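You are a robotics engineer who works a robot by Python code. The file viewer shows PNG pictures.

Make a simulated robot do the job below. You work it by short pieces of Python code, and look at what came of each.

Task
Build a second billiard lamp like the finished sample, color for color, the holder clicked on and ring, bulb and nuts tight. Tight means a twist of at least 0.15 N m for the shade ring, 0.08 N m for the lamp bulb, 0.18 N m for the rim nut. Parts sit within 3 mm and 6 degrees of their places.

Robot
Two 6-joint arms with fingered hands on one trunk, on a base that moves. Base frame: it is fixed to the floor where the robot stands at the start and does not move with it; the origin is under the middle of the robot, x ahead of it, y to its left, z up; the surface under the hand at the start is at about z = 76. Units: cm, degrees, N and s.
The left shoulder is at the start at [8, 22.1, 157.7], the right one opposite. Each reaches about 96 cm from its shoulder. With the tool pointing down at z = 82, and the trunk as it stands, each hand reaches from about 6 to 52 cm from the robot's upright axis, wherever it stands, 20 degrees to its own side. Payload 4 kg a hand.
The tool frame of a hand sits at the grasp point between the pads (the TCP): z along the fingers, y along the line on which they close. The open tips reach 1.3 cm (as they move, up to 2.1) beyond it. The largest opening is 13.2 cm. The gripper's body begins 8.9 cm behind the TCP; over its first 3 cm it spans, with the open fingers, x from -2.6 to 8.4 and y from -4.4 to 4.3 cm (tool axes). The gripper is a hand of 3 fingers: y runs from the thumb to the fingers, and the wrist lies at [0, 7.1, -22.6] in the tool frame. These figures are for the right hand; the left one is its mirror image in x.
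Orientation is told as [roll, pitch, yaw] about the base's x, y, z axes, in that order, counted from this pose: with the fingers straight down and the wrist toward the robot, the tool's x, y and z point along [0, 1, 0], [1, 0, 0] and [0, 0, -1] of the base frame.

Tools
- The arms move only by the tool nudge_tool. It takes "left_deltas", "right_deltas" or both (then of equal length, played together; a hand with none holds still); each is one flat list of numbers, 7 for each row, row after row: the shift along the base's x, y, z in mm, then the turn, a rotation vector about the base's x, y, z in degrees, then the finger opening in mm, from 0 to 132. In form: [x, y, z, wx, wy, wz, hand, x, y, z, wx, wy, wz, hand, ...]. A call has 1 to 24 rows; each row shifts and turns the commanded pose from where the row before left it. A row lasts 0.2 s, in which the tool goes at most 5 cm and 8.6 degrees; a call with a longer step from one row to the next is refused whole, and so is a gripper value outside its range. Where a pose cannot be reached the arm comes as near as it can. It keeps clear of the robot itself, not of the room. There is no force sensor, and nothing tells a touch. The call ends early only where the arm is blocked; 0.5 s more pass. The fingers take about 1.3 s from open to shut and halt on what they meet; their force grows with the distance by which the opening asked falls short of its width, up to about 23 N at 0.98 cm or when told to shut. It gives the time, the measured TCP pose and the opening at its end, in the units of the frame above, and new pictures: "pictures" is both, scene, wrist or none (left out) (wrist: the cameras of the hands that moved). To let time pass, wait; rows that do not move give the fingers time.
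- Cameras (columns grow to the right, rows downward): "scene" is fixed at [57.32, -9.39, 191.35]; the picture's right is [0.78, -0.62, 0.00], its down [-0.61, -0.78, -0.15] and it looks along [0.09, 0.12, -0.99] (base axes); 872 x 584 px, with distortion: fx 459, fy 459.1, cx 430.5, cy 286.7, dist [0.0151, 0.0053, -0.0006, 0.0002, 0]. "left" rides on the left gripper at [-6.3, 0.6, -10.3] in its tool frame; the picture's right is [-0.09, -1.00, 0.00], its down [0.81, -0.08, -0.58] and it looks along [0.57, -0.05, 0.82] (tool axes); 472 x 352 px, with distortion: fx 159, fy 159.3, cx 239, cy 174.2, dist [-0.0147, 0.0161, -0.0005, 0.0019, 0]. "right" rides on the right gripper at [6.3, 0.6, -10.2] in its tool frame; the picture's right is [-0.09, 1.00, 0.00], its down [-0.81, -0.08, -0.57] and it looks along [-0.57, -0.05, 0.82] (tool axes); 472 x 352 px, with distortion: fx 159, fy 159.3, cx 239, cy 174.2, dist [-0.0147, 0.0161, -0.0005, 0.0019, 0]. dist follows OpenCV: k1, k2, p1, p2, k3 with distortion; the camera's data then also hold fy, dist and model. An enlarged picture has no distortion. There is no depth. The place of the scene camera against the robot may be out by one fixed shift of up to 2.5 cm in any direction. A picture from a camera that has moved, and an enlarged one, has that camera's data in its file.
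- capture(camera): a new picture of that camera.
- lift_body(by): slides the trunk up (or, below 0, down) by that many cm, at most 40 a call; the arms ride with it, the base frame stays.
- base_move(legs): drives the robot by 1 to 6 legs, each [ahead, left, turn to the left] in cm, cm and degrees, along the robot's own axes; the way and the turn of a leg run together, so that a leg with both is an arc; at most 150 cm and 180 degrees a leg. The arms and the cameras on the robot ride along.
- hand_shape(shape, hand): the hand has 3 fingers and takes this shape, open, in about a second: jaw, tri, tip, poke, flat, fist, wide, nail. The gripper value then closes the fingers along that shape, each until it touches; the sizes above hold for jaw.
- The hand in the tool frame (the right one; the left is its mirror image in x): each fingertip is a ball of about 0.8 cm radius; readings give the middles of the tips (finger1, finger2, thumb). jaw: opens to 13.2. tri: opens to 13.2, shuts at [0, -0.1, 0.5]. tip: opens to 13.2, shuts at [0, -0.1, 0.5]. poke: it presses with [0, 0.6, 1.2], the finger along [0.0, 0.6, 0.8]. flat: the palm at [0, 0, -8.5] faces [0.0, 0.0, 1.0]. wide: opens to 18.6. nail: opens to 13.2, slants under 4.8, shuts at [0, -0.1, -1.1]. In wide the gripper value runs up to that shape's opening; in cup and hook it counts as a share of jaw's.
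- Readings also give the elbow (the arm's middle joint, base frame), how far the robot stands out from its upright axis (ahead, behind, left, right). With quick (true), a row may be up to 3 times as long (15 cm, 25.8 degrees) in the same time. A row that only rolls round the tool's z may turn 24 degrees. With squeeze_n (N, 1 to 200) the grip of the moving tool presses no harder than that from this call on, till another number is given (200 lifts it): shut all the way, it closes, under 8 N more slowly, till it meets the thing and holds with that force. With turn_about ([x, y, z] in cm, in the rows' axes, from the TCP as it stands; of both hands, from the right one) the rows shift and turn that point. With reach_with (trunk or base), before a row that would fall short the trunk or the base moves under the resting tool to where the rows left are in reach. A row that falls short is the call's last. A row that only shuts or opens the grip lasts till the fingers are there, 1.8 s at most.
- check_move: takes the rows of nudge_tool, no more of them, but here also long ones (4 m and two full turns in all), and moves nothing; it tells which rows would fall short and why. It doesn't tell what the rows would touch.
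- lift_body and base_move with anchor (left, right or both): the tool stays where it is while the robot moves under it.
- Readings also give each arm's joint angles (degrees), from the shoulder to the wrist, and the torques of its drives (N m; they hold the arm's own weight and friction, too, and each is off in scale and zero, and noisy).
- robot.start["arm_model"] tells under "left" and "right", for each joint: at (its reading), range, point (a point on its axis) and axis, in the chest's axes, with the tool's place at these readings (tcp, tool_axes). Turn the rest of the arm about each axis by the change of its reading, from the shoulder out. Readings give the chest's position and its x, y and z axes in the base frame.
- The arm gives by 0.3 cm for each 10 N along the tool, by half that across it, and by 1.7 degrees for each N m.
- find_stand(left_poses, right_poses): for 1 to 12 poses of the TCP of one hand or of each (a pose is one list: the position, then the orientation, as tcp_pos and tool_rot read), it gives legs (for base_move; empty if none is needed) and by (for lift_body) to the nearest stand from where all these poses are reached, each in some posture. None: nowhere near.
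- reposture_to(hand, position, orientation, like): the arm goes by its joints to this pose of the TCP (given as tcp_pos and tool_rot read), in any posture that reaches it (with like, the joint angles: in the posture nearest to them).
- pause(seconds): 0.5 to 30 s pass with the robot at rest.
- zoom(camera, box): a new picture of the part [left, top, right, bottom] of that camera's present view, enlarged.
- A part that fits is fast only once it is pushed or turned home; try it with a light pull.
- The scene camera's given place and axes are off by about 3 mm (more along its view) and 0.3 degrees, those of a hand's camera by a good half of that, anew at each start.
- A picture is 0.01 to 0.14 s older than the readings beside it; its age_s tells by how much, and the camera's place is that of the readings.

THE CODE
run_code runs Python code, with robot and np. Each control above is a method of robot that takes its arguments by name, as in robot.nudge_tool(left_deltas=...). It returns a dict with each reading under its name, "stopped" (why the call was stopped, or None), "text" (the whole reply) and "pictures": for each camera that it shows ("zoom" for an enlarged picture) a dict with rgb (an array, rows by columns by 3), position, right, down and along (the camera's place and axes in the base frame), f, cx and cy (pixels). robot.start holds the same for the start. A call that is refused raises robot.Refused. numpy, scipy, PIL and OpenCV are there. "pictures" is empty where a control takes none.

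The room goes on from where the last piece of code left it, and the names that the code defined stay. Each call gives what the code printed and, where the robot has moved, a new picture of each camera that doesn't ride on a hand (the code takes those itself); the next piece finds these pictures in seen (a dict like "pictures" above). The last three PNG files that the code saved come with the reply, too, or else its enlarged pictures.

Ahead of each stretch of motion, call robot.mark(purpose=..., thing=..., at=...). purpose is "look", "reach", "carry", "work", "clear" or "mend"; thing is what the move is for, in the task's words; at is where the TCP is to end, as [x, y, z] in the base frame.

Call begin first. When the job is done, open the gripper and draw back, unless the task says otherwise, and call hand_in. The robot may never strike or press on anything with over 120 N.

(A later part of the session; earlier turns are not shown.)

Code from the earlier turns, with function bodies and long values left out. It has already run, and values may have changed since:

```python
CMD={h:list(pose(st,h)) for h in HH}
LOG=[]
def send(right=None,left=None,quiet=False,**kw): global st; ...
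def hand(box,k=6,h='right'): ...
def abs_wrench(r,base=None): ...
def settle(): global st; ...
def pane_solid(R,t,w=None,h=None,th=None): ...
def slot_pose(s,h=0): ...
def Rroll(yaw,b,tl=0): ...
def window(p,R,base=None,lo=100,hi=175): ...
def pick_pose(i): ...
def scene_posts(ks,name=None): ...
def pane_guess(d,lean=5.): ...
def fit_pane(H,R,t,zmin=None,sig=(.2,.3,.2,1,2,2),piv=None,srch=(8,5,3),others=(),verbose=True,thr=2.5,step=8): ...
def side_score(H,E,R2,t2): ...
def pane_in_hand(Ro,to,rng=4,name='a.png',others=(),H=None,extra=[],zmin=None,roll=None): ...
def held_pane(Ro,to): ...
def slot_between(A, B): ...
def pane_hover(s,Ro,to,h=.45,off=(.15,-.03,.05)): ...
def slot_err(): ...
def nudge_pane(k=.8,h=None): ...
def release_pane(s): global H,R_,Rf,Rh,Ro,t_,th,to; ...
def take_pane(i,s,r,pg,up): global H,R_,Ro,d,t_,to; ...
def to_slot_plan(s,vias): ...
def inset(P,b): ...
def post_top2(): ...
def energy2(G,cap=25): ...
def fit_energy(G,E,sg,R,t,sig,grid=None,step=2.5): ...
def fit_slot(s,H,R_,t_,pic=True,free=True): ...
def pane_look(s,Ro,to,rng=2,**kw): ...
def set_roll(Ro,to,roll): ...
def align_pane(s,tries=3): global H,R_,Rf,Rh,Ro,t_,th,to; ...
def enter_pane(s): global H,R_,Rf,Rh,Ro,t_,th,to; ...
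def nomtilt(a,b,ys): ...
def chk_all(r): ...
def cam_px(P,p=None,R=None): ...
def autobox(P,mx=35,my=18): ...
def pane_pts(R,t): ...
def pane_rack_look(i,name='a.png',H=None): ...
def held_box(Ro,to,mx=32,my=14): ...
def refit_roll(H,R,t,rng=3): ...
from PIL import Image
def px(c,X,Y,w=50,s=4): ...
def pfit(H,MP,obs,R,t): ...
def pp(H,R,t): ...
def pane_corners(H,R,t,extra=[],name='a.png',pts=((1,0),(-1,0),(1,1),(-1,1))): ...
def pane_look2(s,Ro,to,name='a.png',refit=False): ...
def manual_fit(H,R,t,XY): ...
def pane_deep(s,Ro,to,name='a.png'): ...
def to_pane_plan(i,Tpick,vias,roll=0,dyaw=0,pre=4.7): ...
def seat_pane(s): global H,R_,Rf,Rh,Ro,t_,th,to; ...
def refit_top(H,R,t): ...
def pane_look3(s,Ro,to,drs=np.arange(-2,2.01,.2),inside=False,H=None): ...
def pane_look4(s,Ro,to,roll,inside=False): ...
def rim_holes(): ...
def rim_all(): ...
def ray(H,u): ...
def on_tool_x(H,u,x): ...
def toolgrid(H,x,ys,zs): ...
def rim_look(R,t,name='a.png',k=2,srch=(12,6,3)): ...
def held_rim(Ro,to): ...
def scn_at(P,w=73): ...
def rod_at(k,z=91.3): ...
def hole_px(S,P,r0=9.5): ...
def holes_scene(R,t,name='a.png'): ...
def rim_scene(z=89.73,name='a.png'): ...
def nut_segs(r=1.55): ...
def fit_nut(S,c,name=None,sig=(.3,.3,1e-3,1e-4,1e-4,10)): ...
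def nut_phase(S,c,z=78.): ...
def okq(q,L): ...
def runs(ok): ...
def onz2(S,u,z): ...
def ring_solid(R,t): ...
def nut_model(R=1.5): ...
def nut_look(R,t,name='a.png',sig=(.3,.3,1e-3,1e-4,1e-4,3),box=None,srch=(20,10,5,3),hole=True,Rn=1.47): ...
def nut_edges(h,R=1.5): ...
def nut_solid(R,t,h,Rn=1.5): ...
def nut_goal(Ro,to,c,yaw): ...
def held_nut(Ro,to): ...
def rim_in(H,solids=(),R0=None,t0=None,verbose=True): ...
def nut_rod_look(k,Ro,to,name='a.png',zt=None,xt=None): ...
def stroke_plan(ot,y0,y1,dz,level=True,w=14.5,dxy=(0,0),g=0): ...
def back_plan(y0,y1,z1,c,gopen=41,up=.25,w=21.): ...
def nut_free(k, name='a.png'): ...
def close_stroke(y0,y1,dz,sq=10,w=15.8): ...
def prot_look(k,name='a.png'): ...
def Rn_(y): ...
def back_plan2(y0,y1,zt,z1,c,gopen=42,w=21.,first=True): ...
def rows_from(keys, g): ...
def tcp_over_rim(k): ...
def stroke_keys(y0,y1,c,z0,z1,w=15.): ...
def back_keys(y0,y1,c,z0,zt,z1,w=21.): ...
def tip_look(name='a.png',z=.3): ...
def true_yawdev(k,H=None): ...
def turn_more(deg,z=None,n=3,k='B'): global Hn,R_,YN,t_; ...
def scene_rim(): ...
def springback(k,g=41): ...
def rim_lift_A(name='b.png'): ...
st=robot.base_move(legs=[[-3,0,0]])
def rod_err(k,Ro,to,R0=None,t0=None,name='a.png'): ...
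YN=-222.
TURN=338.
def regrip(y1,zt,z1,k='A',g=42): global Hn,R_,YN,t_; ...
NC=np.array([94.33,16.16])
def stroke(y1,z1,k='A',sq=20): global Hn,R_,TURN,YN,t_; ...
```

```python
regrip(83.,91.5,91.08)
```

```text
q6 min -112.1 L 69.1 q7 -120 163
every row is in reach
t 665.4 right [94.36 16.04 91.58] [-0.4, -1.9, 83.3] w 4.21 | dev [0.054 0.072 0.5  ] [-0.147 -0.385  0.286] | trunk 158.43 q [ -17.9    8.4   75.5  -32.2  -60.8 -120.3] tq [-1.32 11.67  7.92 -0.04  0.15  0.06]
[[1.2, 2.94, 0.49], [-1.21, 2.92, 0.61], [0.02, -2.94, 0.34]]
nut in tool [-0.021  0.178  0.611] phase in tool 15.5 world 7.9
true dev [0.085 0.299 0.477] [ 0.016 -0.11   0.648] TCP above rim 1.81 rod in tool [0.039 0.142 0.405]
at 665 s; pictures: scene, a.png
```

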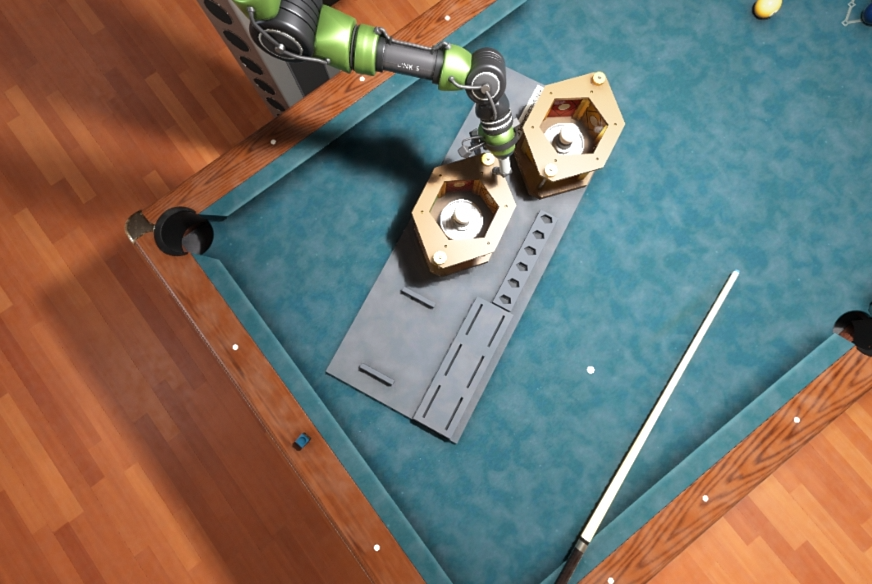

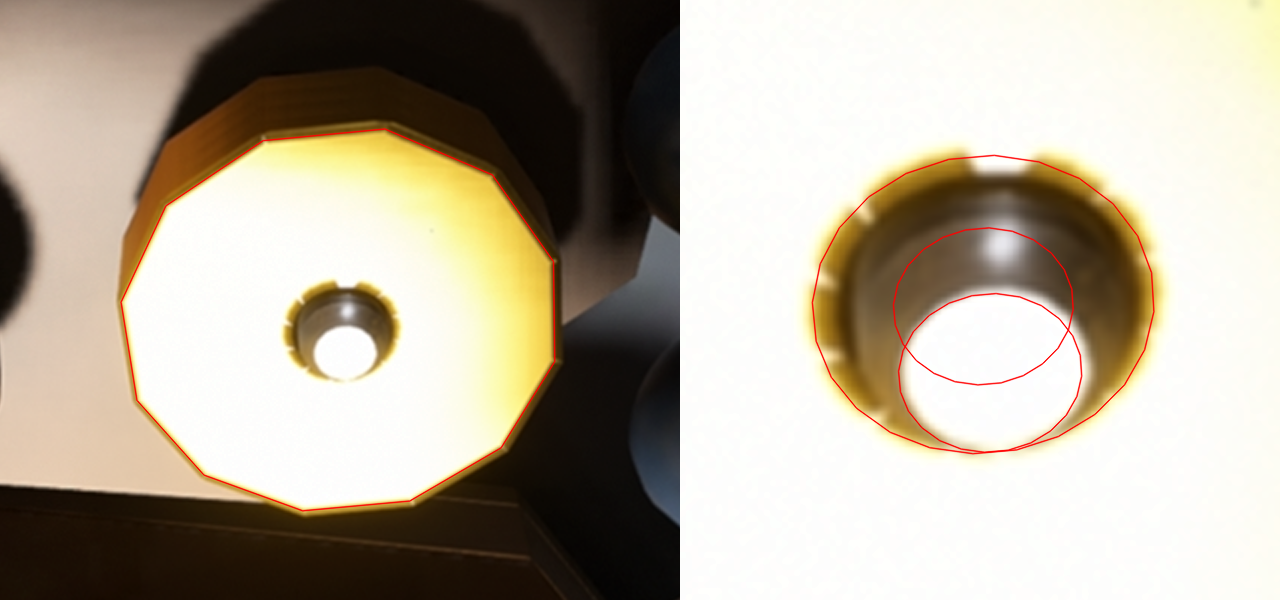

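```python
send([[0,0,-1.0,0,0,0,42]],quiet=True); send([[0,0,0,0,0,0,0]],squeeze_n=20); Hn,R_,t_=tip_look('b.png')
def step(deg,z=None,k='A',w=15.):
    global YN,Hn,R_,t_,TURN
    z0=CMD['right'][0][2]; z=z0 if z is None else z
    ks=stroke_keys(YN,YN-deg,NC,z0,z,w=w); r=rows_from(ks,0); send(r); TURN+=deg; YN-=deg
    print('turned',TURN,'yaw',YN,st['right_fingertips']); Hn,R_,t_=tip_look('a.png')
step(75,90.96); true_yawdev('A')
```

```text
t 667.6 right [94.43 16.06 91.58] [-0.1, -2.2, 83.4] w 2.21 | dev [0.124 0.092 0.6  ] [ 0.187 -0.123  0.396] | trunk 158.42 q [ -17.9    8.4   75.3  -32.2  -60.8 -120.4] tq [-1.1  12.14  8.49 -0.22  0.18  0.05]
nut in tool [0.014 0.198 0.3  ] phase in tool 16.9 world 6.4
q6 min -99.6 L 67.3 q7 -120 -54
every row is in reach
t 669.3 right [94.28 16.27 91.52] [-0.1, -1.9, 8.2] w 2.2 | dev [0.141 0.137 0.56 ] [-0.113  0.085  0.197] | trunk 158.42 q [ -18.5   21.8   56.5  -31.  -100.5  -54.7] tq [-0.23 17.95  8.65 -0.44 -0.27  0.4 ]
turned 1417.0 yaw 8.0 [[1.23, 1.83, 0.47], [-1.17, 1.66, 0.49], [0.03, -1.75, 0.29]]
nut in tool [0.116 0.188 0.299] phase in tool 15.5 world 22.7
true dev [0.021 0.365 0.537] [-0.183 -0.026  0.697] TCP above rim 1.75 rod in tool [-0.101  0.184  0.407]
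at 669 s; pictures: scene, b.png, a.png
```

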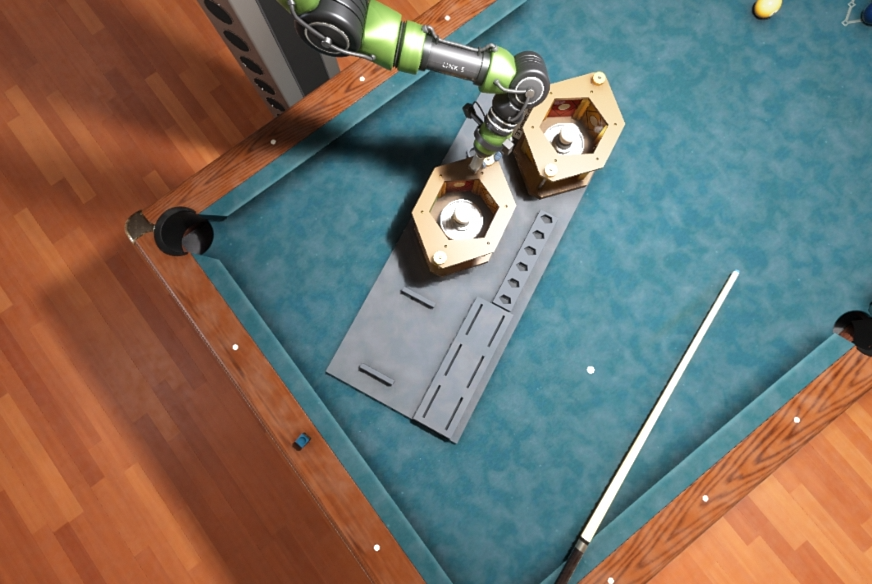

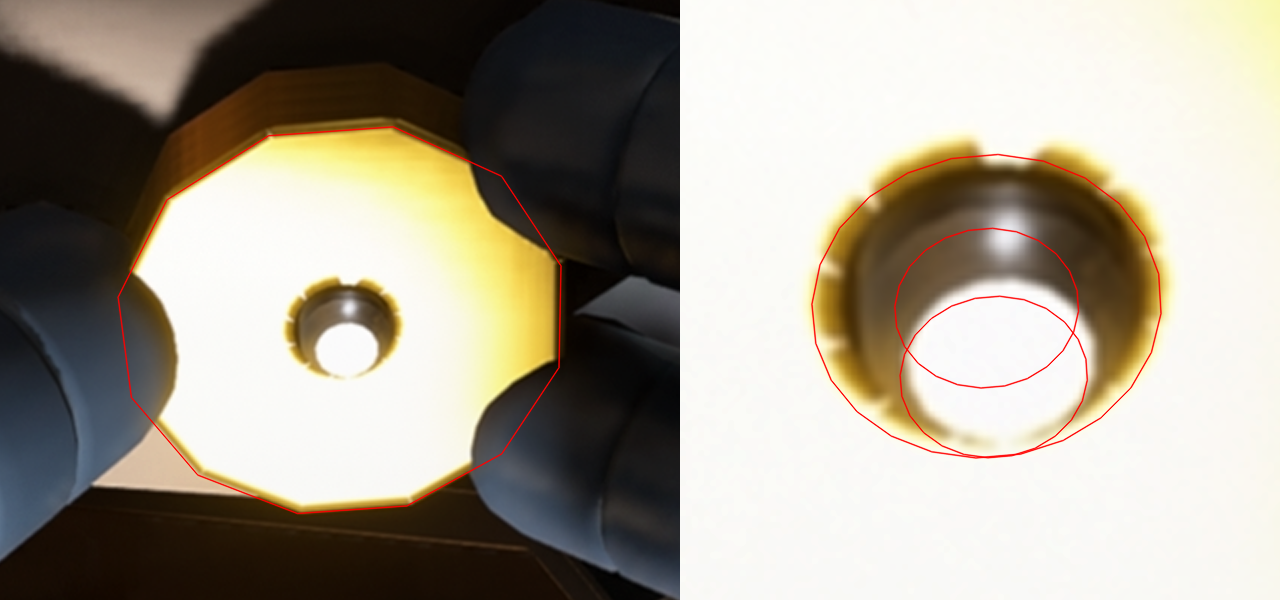

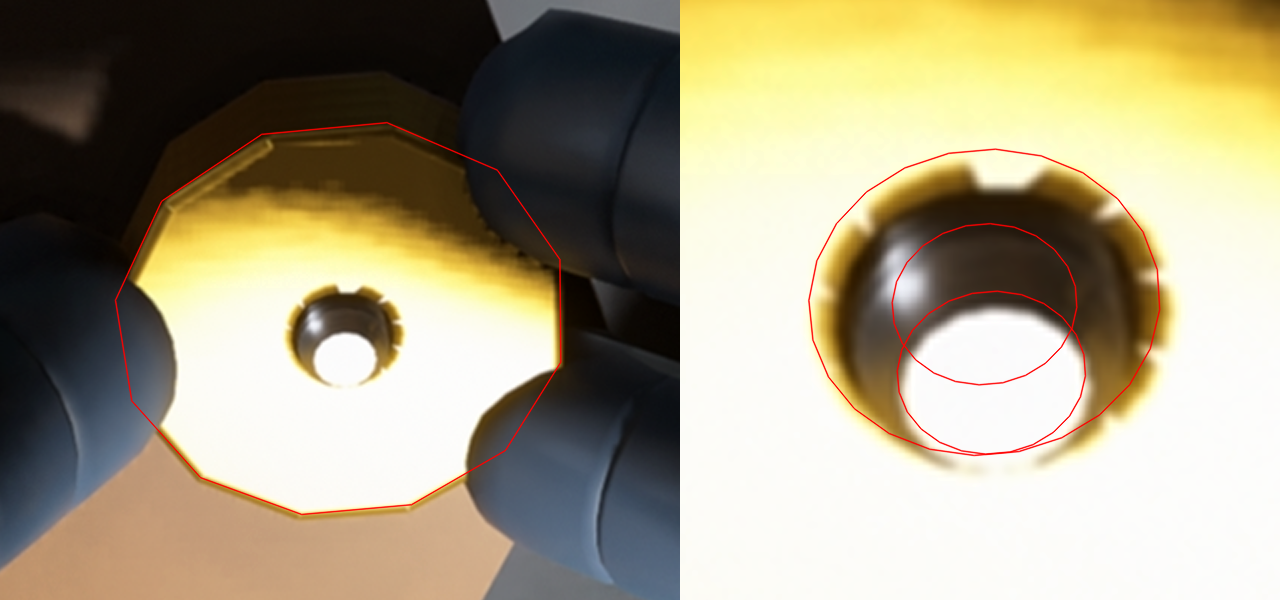

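```python
step(35,90.95,w=12); true_yawdev('A')
```

```text
q6 min -108.8 L 69.0 q7 -54 -23
every row is in reach
t 670.5 right [94.14 16.38 91.4 ] [-0.3, -1.6, -26.9] w 2.15 | dev [-0.018  0.132  0.45 ] [-0.086  0.492  0.091] | trunk 158.51 q [ -15.4   27.2   48.   -15.2 -110.3  -23.6] tq [ 0.   20.19  7.85 -0.3  -0.34  0.44]
turned 1452.0 yaw -27.0 [[1.23, 1.83, 0.47], [-1.17, 1.66, 0.49], [0.03, -1.75, 0.29]]
nut in tool [0.073 0.147 0.298] phase in tool 16.7 world 16.4
true dev [0.079 0.316 0.517] [-0.201  0.529  0.473] TCP above rim 1.72 rod in tool [-0.06   0.17   0.405]
at 671 s; pictures: scene, a.png
```

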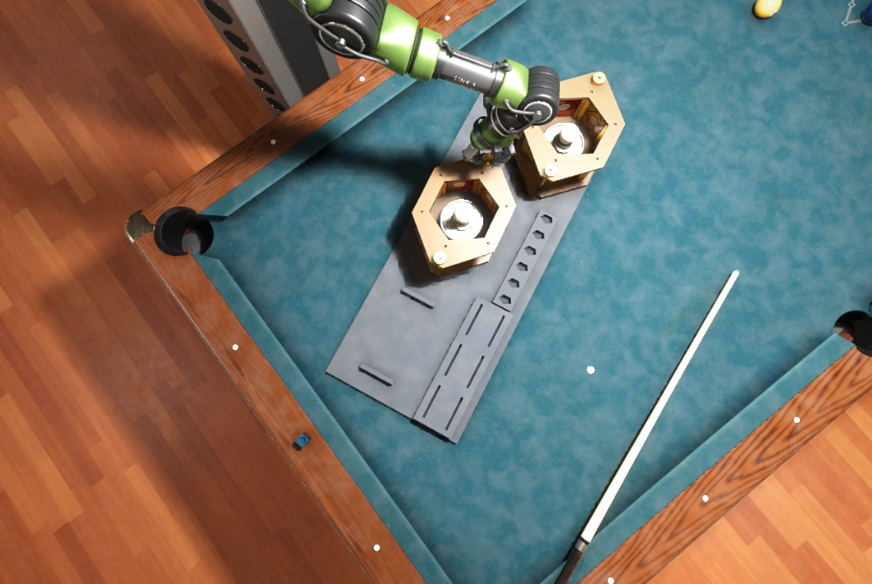

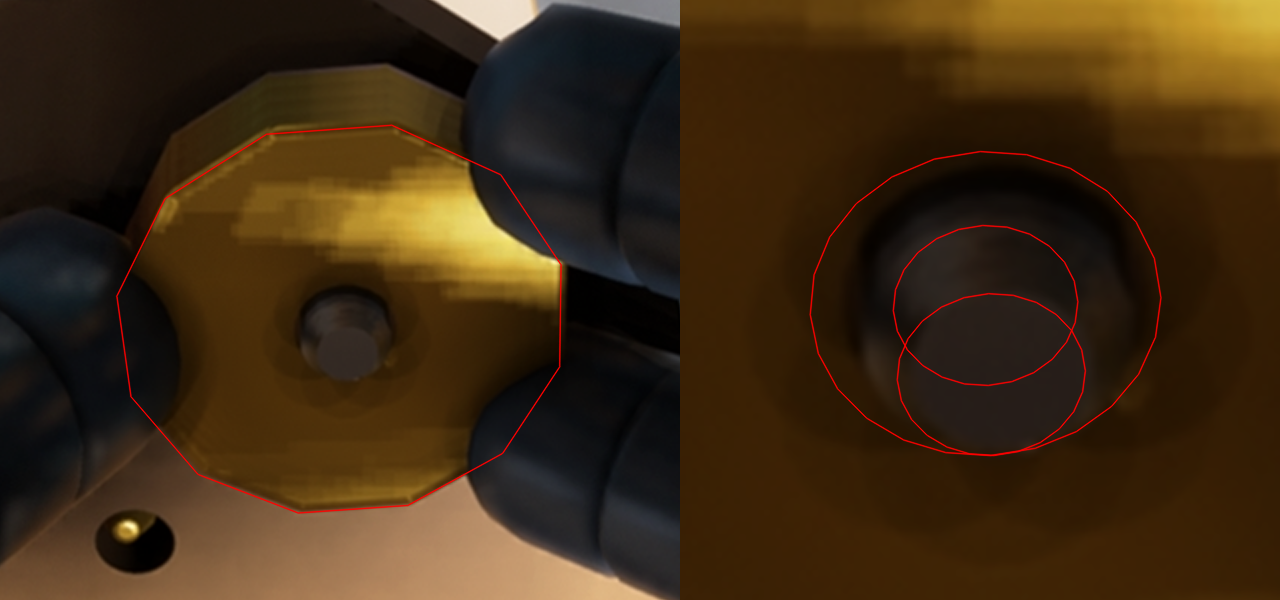

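```python
step(30,90.94,w=12); true_yawdev('A')
```

```text
q6 min -110.5 L 69.5 q7 -23 4
every row is in reach
t 671.9 right [94.29 16.51 91.33] [-0.3, -1.8, -56.7] w 2.14 | dev [0.065 0.188 0.39 ] [0.003 0.36  0.29 ] | trunk 158.51 q [ -12.    28.5   45.9    2.1 -112.3    3.7] tq [-0.09 20.39  8.07 -0.28 -0.45  0.5 ]
turned 1482.0 yaw -57.0 [[1.23, 1.83, 0.47], [-1.17, 1.66, 0.49], [0.03, -1.75, 0.29]]
nut in tool [0.071 0.171 0.298] phase in tool 20.0 world 13.2
true dev [0.083 0.303 0.589] [-0.007  0.264  0.681] TCP above rim 1.78 rod in tool [-0.056  0.187  0.407]
at 672 s; pictures: scene, a.png
```

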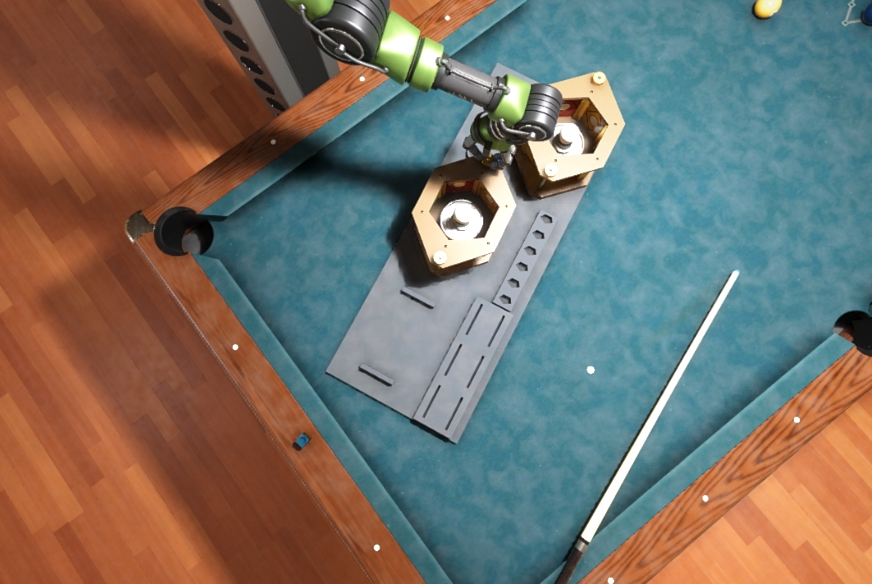

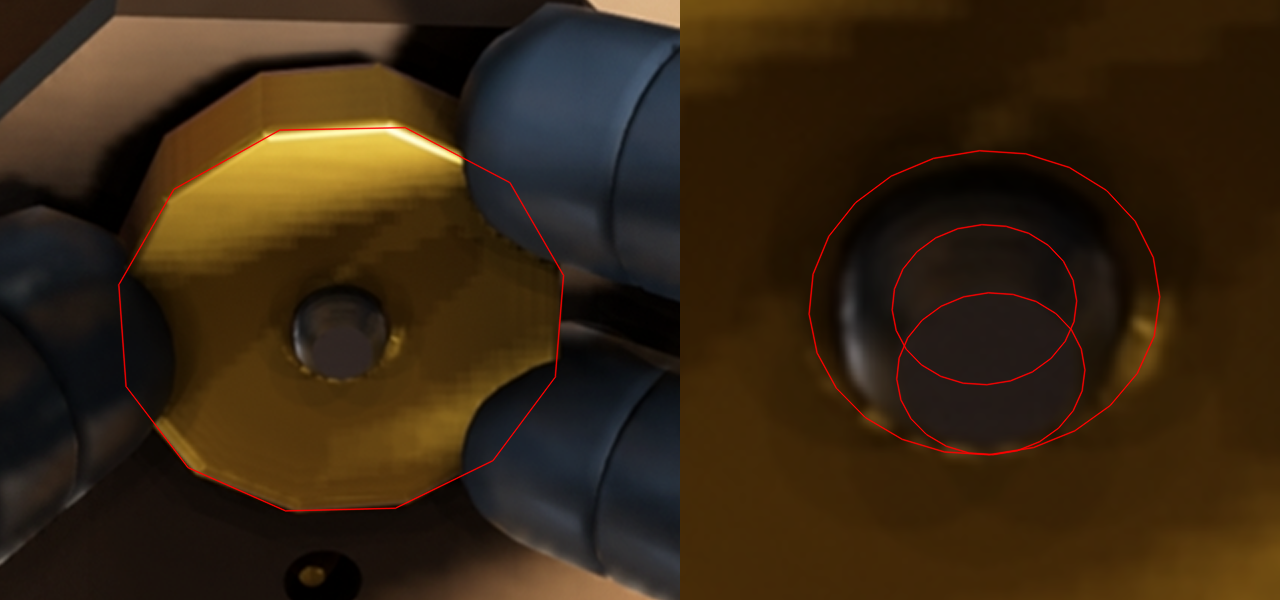

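```python
Hprev=Hn
step(30,90.93,w=12); true_yawdev('A'); print([np.round(abs_wrench(l[0]),2) for l in LOG[-5:]])
```

```text
q6 min -110.5 L 69.5 q7 4 31
every row is in reach
t 673.3 right [94.47 16.52 91.37] [-0.2, -1.8, -86.7] w 2.14 | dev [0.15  0.167 0.44 ] [0.189 0.211 0.293] | trunk 158.51 q [  -8.7   26.4   49.3   19.  -108.8   30.8] tq [ 0.07 19.34  7.99  0.43 -0.16  0.2 ]
turned 1512.0 yaw -87.0 [[1.23, 1.83, 0.47], [-1.17, 1.66, 0.49], [0.03, -1.75, 0.29]]
nut in tool [0.046 0.158 0.298] phase in tool 18.6 world 14.8
true dev [0.057 0.303 0.548] [0.219 0.204 0.832] TCP above rim 1.73 rod in tool [-0.02   0.216  0.407]
Traceback (most recent call last):
  File "code341", line 3, in <module>
    step(30,90.93,w=12); true_yawdev('A'); print([np.round(abs_wrench(l[0]),2) for l in LOG[-5:]])
                                                           ~~~~~~~~~~^^^^^^
  File "code76", line 6, in abs_wrench
    tq=np.array(r['right_joint torques'])[IDX]-grav(np.array(r['right_joint angles'])); J_=jac(r)[:,[0,1,2,5]]
                                               ^^^^
NameError: name 'grav' is not defined
at 673 s; pictures: scene, a.png
```

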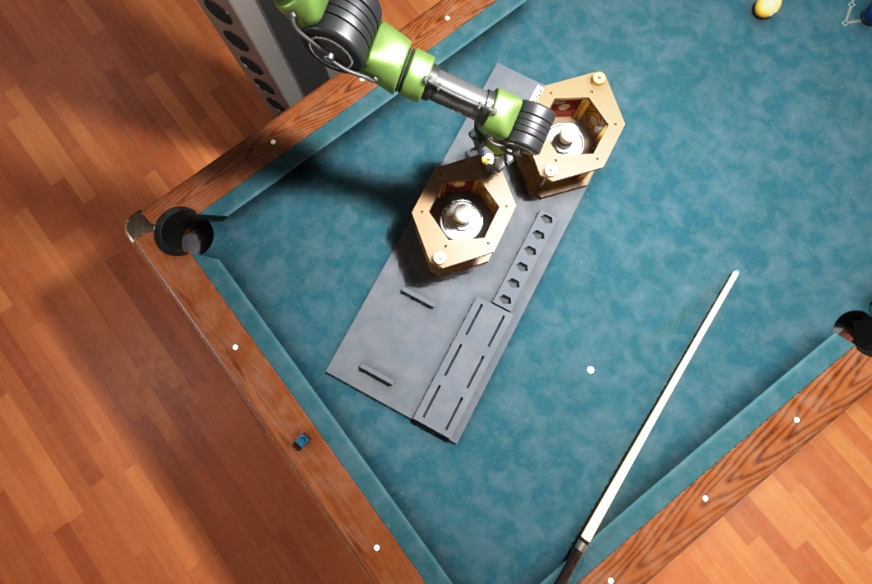

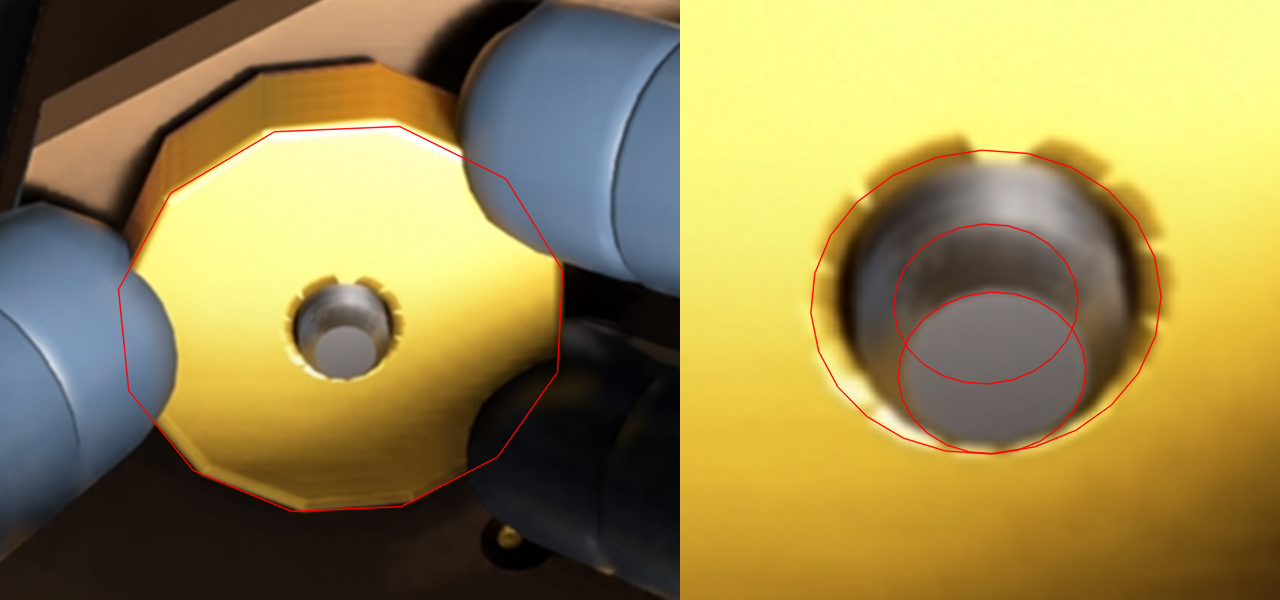

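```python
step(25,90.92,w=10); true_yawdev('A')
```

```text
q6 min -107.2 L 68.8 q7 31 52
every row is in reach
t 674.5 right [94.55 16.62 91.51] [-0.6, -2.0, -111.6] w 2.14 | dev [0.148 0.281 0.59 ] [0.223 0.557 0.379] | trunk 158.58 q [  -6.6   22.7   55.1   29.8 -101.5   52.8] tq [-0.99 16.93  7.78  0.96  0.04  0.12]
turned 1537.0 yaw -112.0 [[1.23, 1.83, 0.47], [-1.17, 1.66, 0.49], [0.03, -1.75, 0.29]]
nut in tool [0.064 0.208 0.3  ] phase in tool 14.2 world 24.3
true dev [0.075 0.309 0.557] [0.266 0.468 0.926] TCP above rim 1.73 rod in tool [-0.016  0.231  0.408]
at 674 s; pictures: scene, a.png
```

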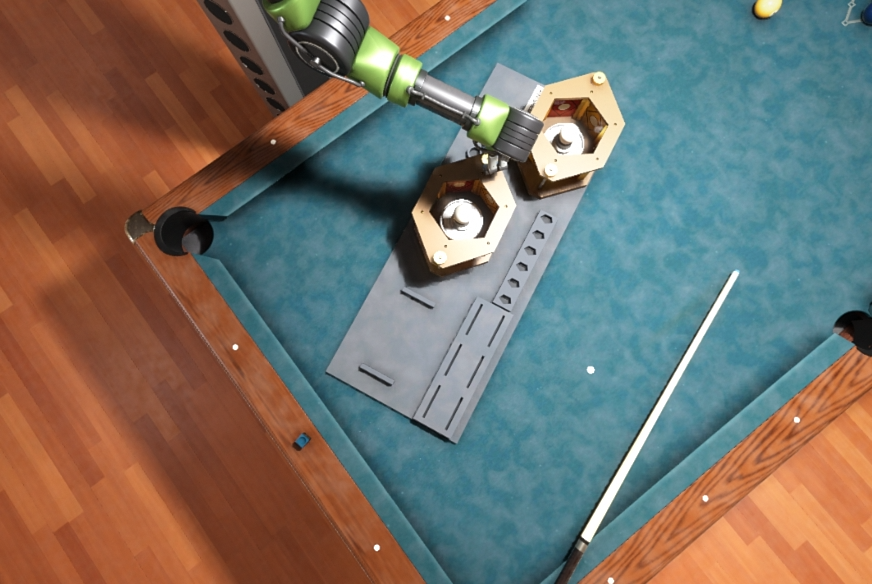

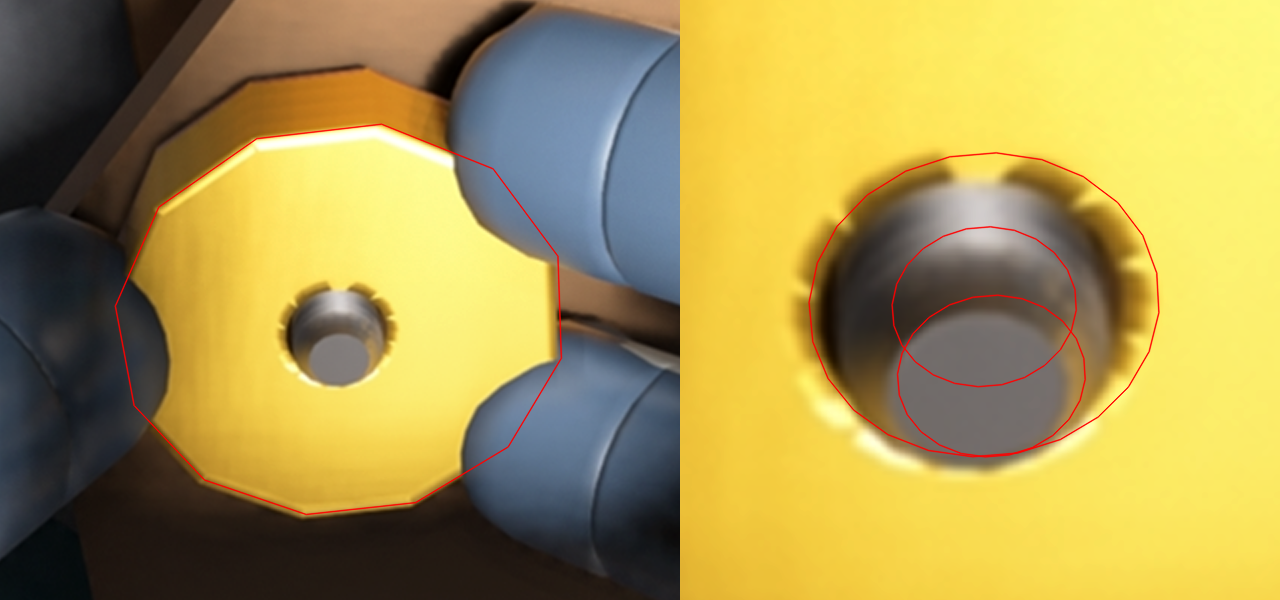

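```python
step(25,90.92,w=10); true_yawdev('A'); S=scene_rim()
```

```text
q6 min -100.0 L 67.5 q7 52 73
every row is in reach
t 676.3 right [94.6  16.57 91.56] [-0.3, -2.1, -136.3] w 2.14 | dev [0.129 0.278 0.64 ] [0.149 0.279 0.689] | trunk 158.48 q [ -5.3  17.7  62.8  36.6 -90.8  73.3] tq [-1.07 15.23  8.54  0.97 -0.76  0.54]
turned 1562.0 yaw -137.0 [[1.23, 1.83, 0.47], [-1.17, 1.66, 0.49], [0.03, -1.75, 0.29]]
nut in tool [0.106 0.194 0.299] phase in tool 13.3 world 0.5
true dev [0.058 0.33  0.603] [0.042 0.207 1.108] TCP above rim 1.77 rod in tool [0.031 0.235 0.409]
scene rim [-0.016 -0.067  0.   ] -0.3272492826268855
at 676 s; pictures: scene, a.png
```

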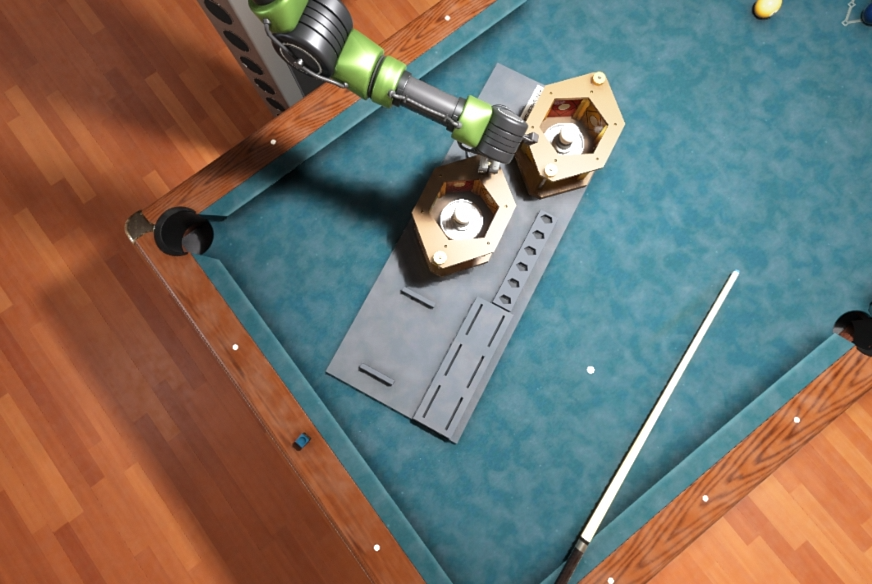

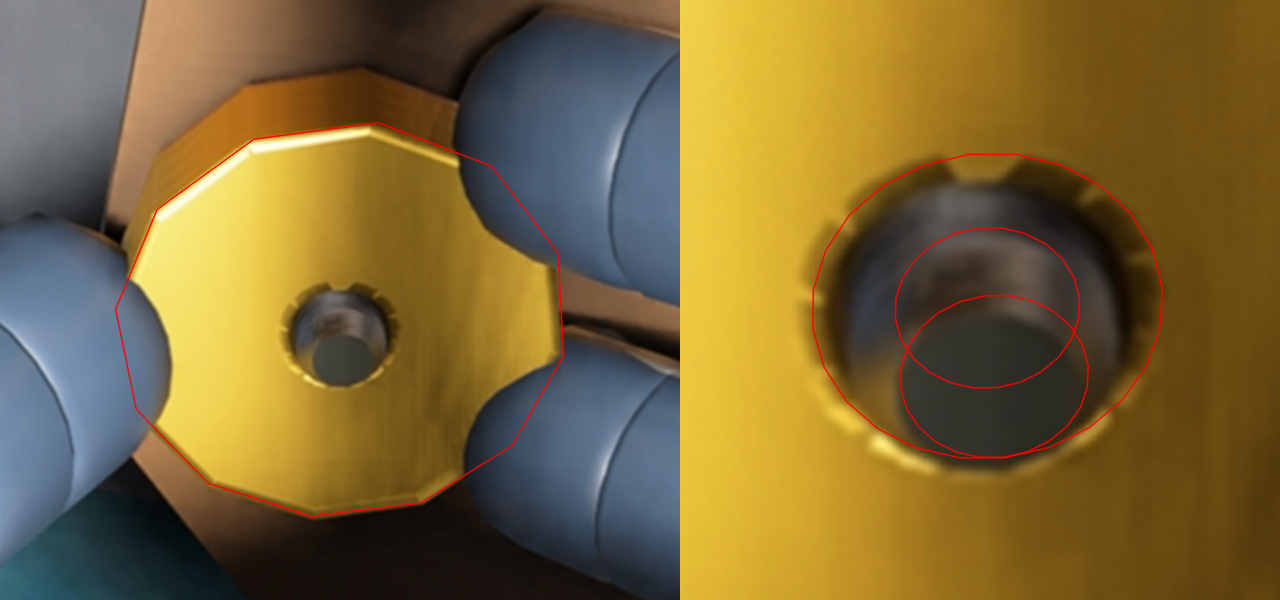

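```python
step(18,90.91,w=9); true_yawdev('A'); S=scene_rim()
```

```text
q6 min -89.4 L 65.7 q7 73 88
every row is in reach
t 677.4 right [94.44 16.54 91.54] [-0.4, -2.0, -154.4] w 2.06 | dev [-0.065  0.298  0.63 ] [0.361 0.171 0.586] | trunk 158.53 q [ -4.9  14.2  67.8  38.4 -81.5  88.2] tq [-0.64 17.04 10.16  0.8   0.92 -0.01]
turned 1580.0 yaw -155.0 [[1.23, 1.83, 0.47], [-1.17, 1.66, 0.49], [-0.06, -1.88, 0.38]]
nut in tool [0.361 0.149 0.295] phase in tool 25.8 world 29.9
true dev [-0.086  0.515  0.688] [0.395 0.149 1.084] TCP above rim 1.85 rod in tool [0.278 0.175 0.404]
scene rim [-0.02 -0.07  0.  ] -0.3372627946647339
at 677 s; pictures: scene, a.png
```

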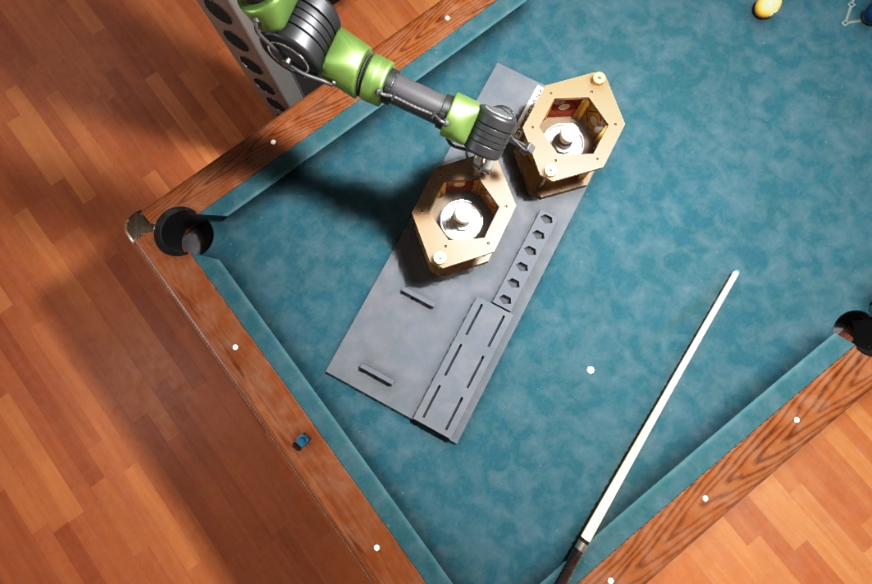

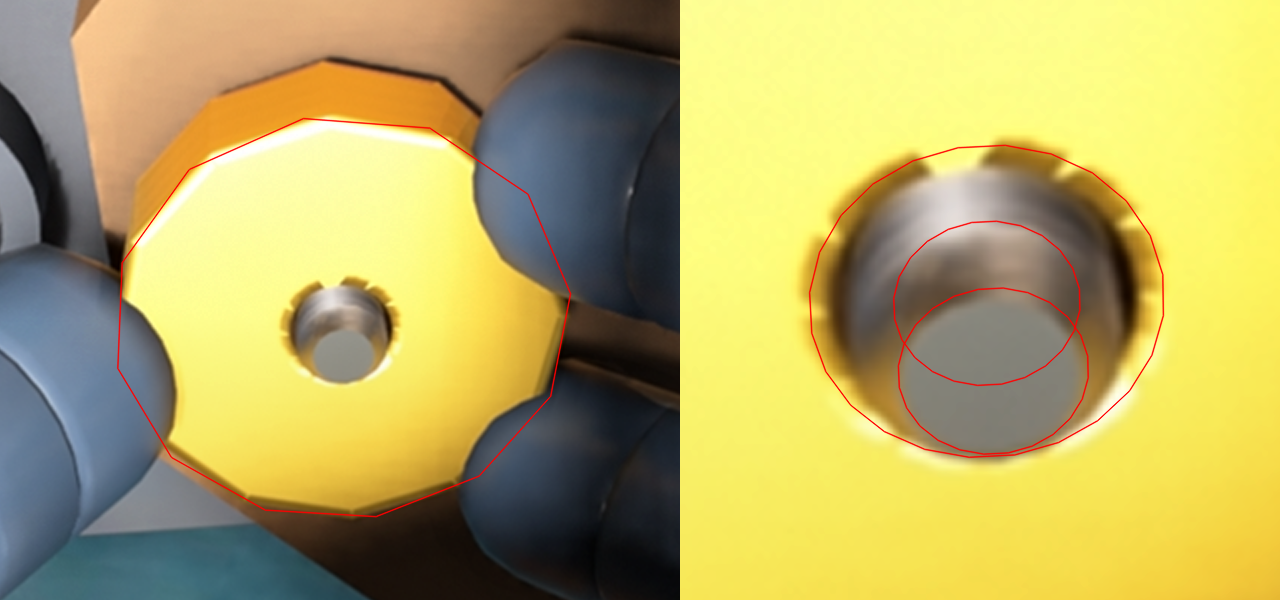

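```python
def reads(n=3):
    out=[]
    for i in range(n): settle(); out.append(st)
    return out
box=[0,0,472,352]
RA=reads(2)+[LOG[-1][0]]; H0=hand(box,k=3); H0b=hand(box,k=3)
robot.mark(purpose='clear',thing='second rim nut',at=[94.4,16.4,91.5])
send([[0,0,0,0,0,0,42]]); RB=[st]+reads(2); H1=hand(box,k=3)
for r_ in RA+RB: print(r_['right_joint torques'],r_['right_tcp_pos'],r_['right_tool_rot'])
Image.fromarray(H0['rgb']).save('b.png'); Image.fromarray(H1['rgb']).save('c.png'); Hn,R_,t_=tip_look('a.png')
```

```text
t 680.2 right [94.64 16.33 91.66] [-0.2, -2.0, -154.7] w 4.26 | dev [0.135 0.088 0.75 ] [0.181 0.085 0.293] | trunk 158.53 q [ -4.9  14.2  67.9  38.5 -81.1  88.5] tq [-1.45 14.23  7.04  0.86  0.01  0.04]
[0.16, 17.43, -0.08, 9.45, 0.81, 0.9, -0.01] [94.45, 16.54, 91.54] [-0.4, -2.0, -154.4]
[-0.05, 17.45, -0.22, 9.73, 0.84, 0.96, -0.08] [94.45, 16.54, 91.54] [-0.4, -2.0, -154.4]
[-0.64, 17.04, -0.01, 10.16, 0.8, 0.92, -0.01] [94.44, 16.54, 91.54] [-0.4, -2.0, -154.4]
[-1.45, 14.23, -0.13, 7.04, 0.86, 0.01, 0.04] [94.64, 16.33, 91.66] [-0.2, -2.0, -154.7]
[-1.47, 13.2, -0.07, 7.53, 0.87, -0.1, 0.02] [94.65, 16.33, 91.64] [-0.2, -2.0, -154.7]
[-1.44, 13.61, 0.0, 7.27, 0.83, -0.09, 0.02] [94.65, 16.33, 91.64] [-0.2, -2.0, -154.7]
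nut in tool [0.19  0.155 0.297] phase in tool 1.9 world 23.5
at 681 s; pictures: scene, b.png, c.png, a.png
```

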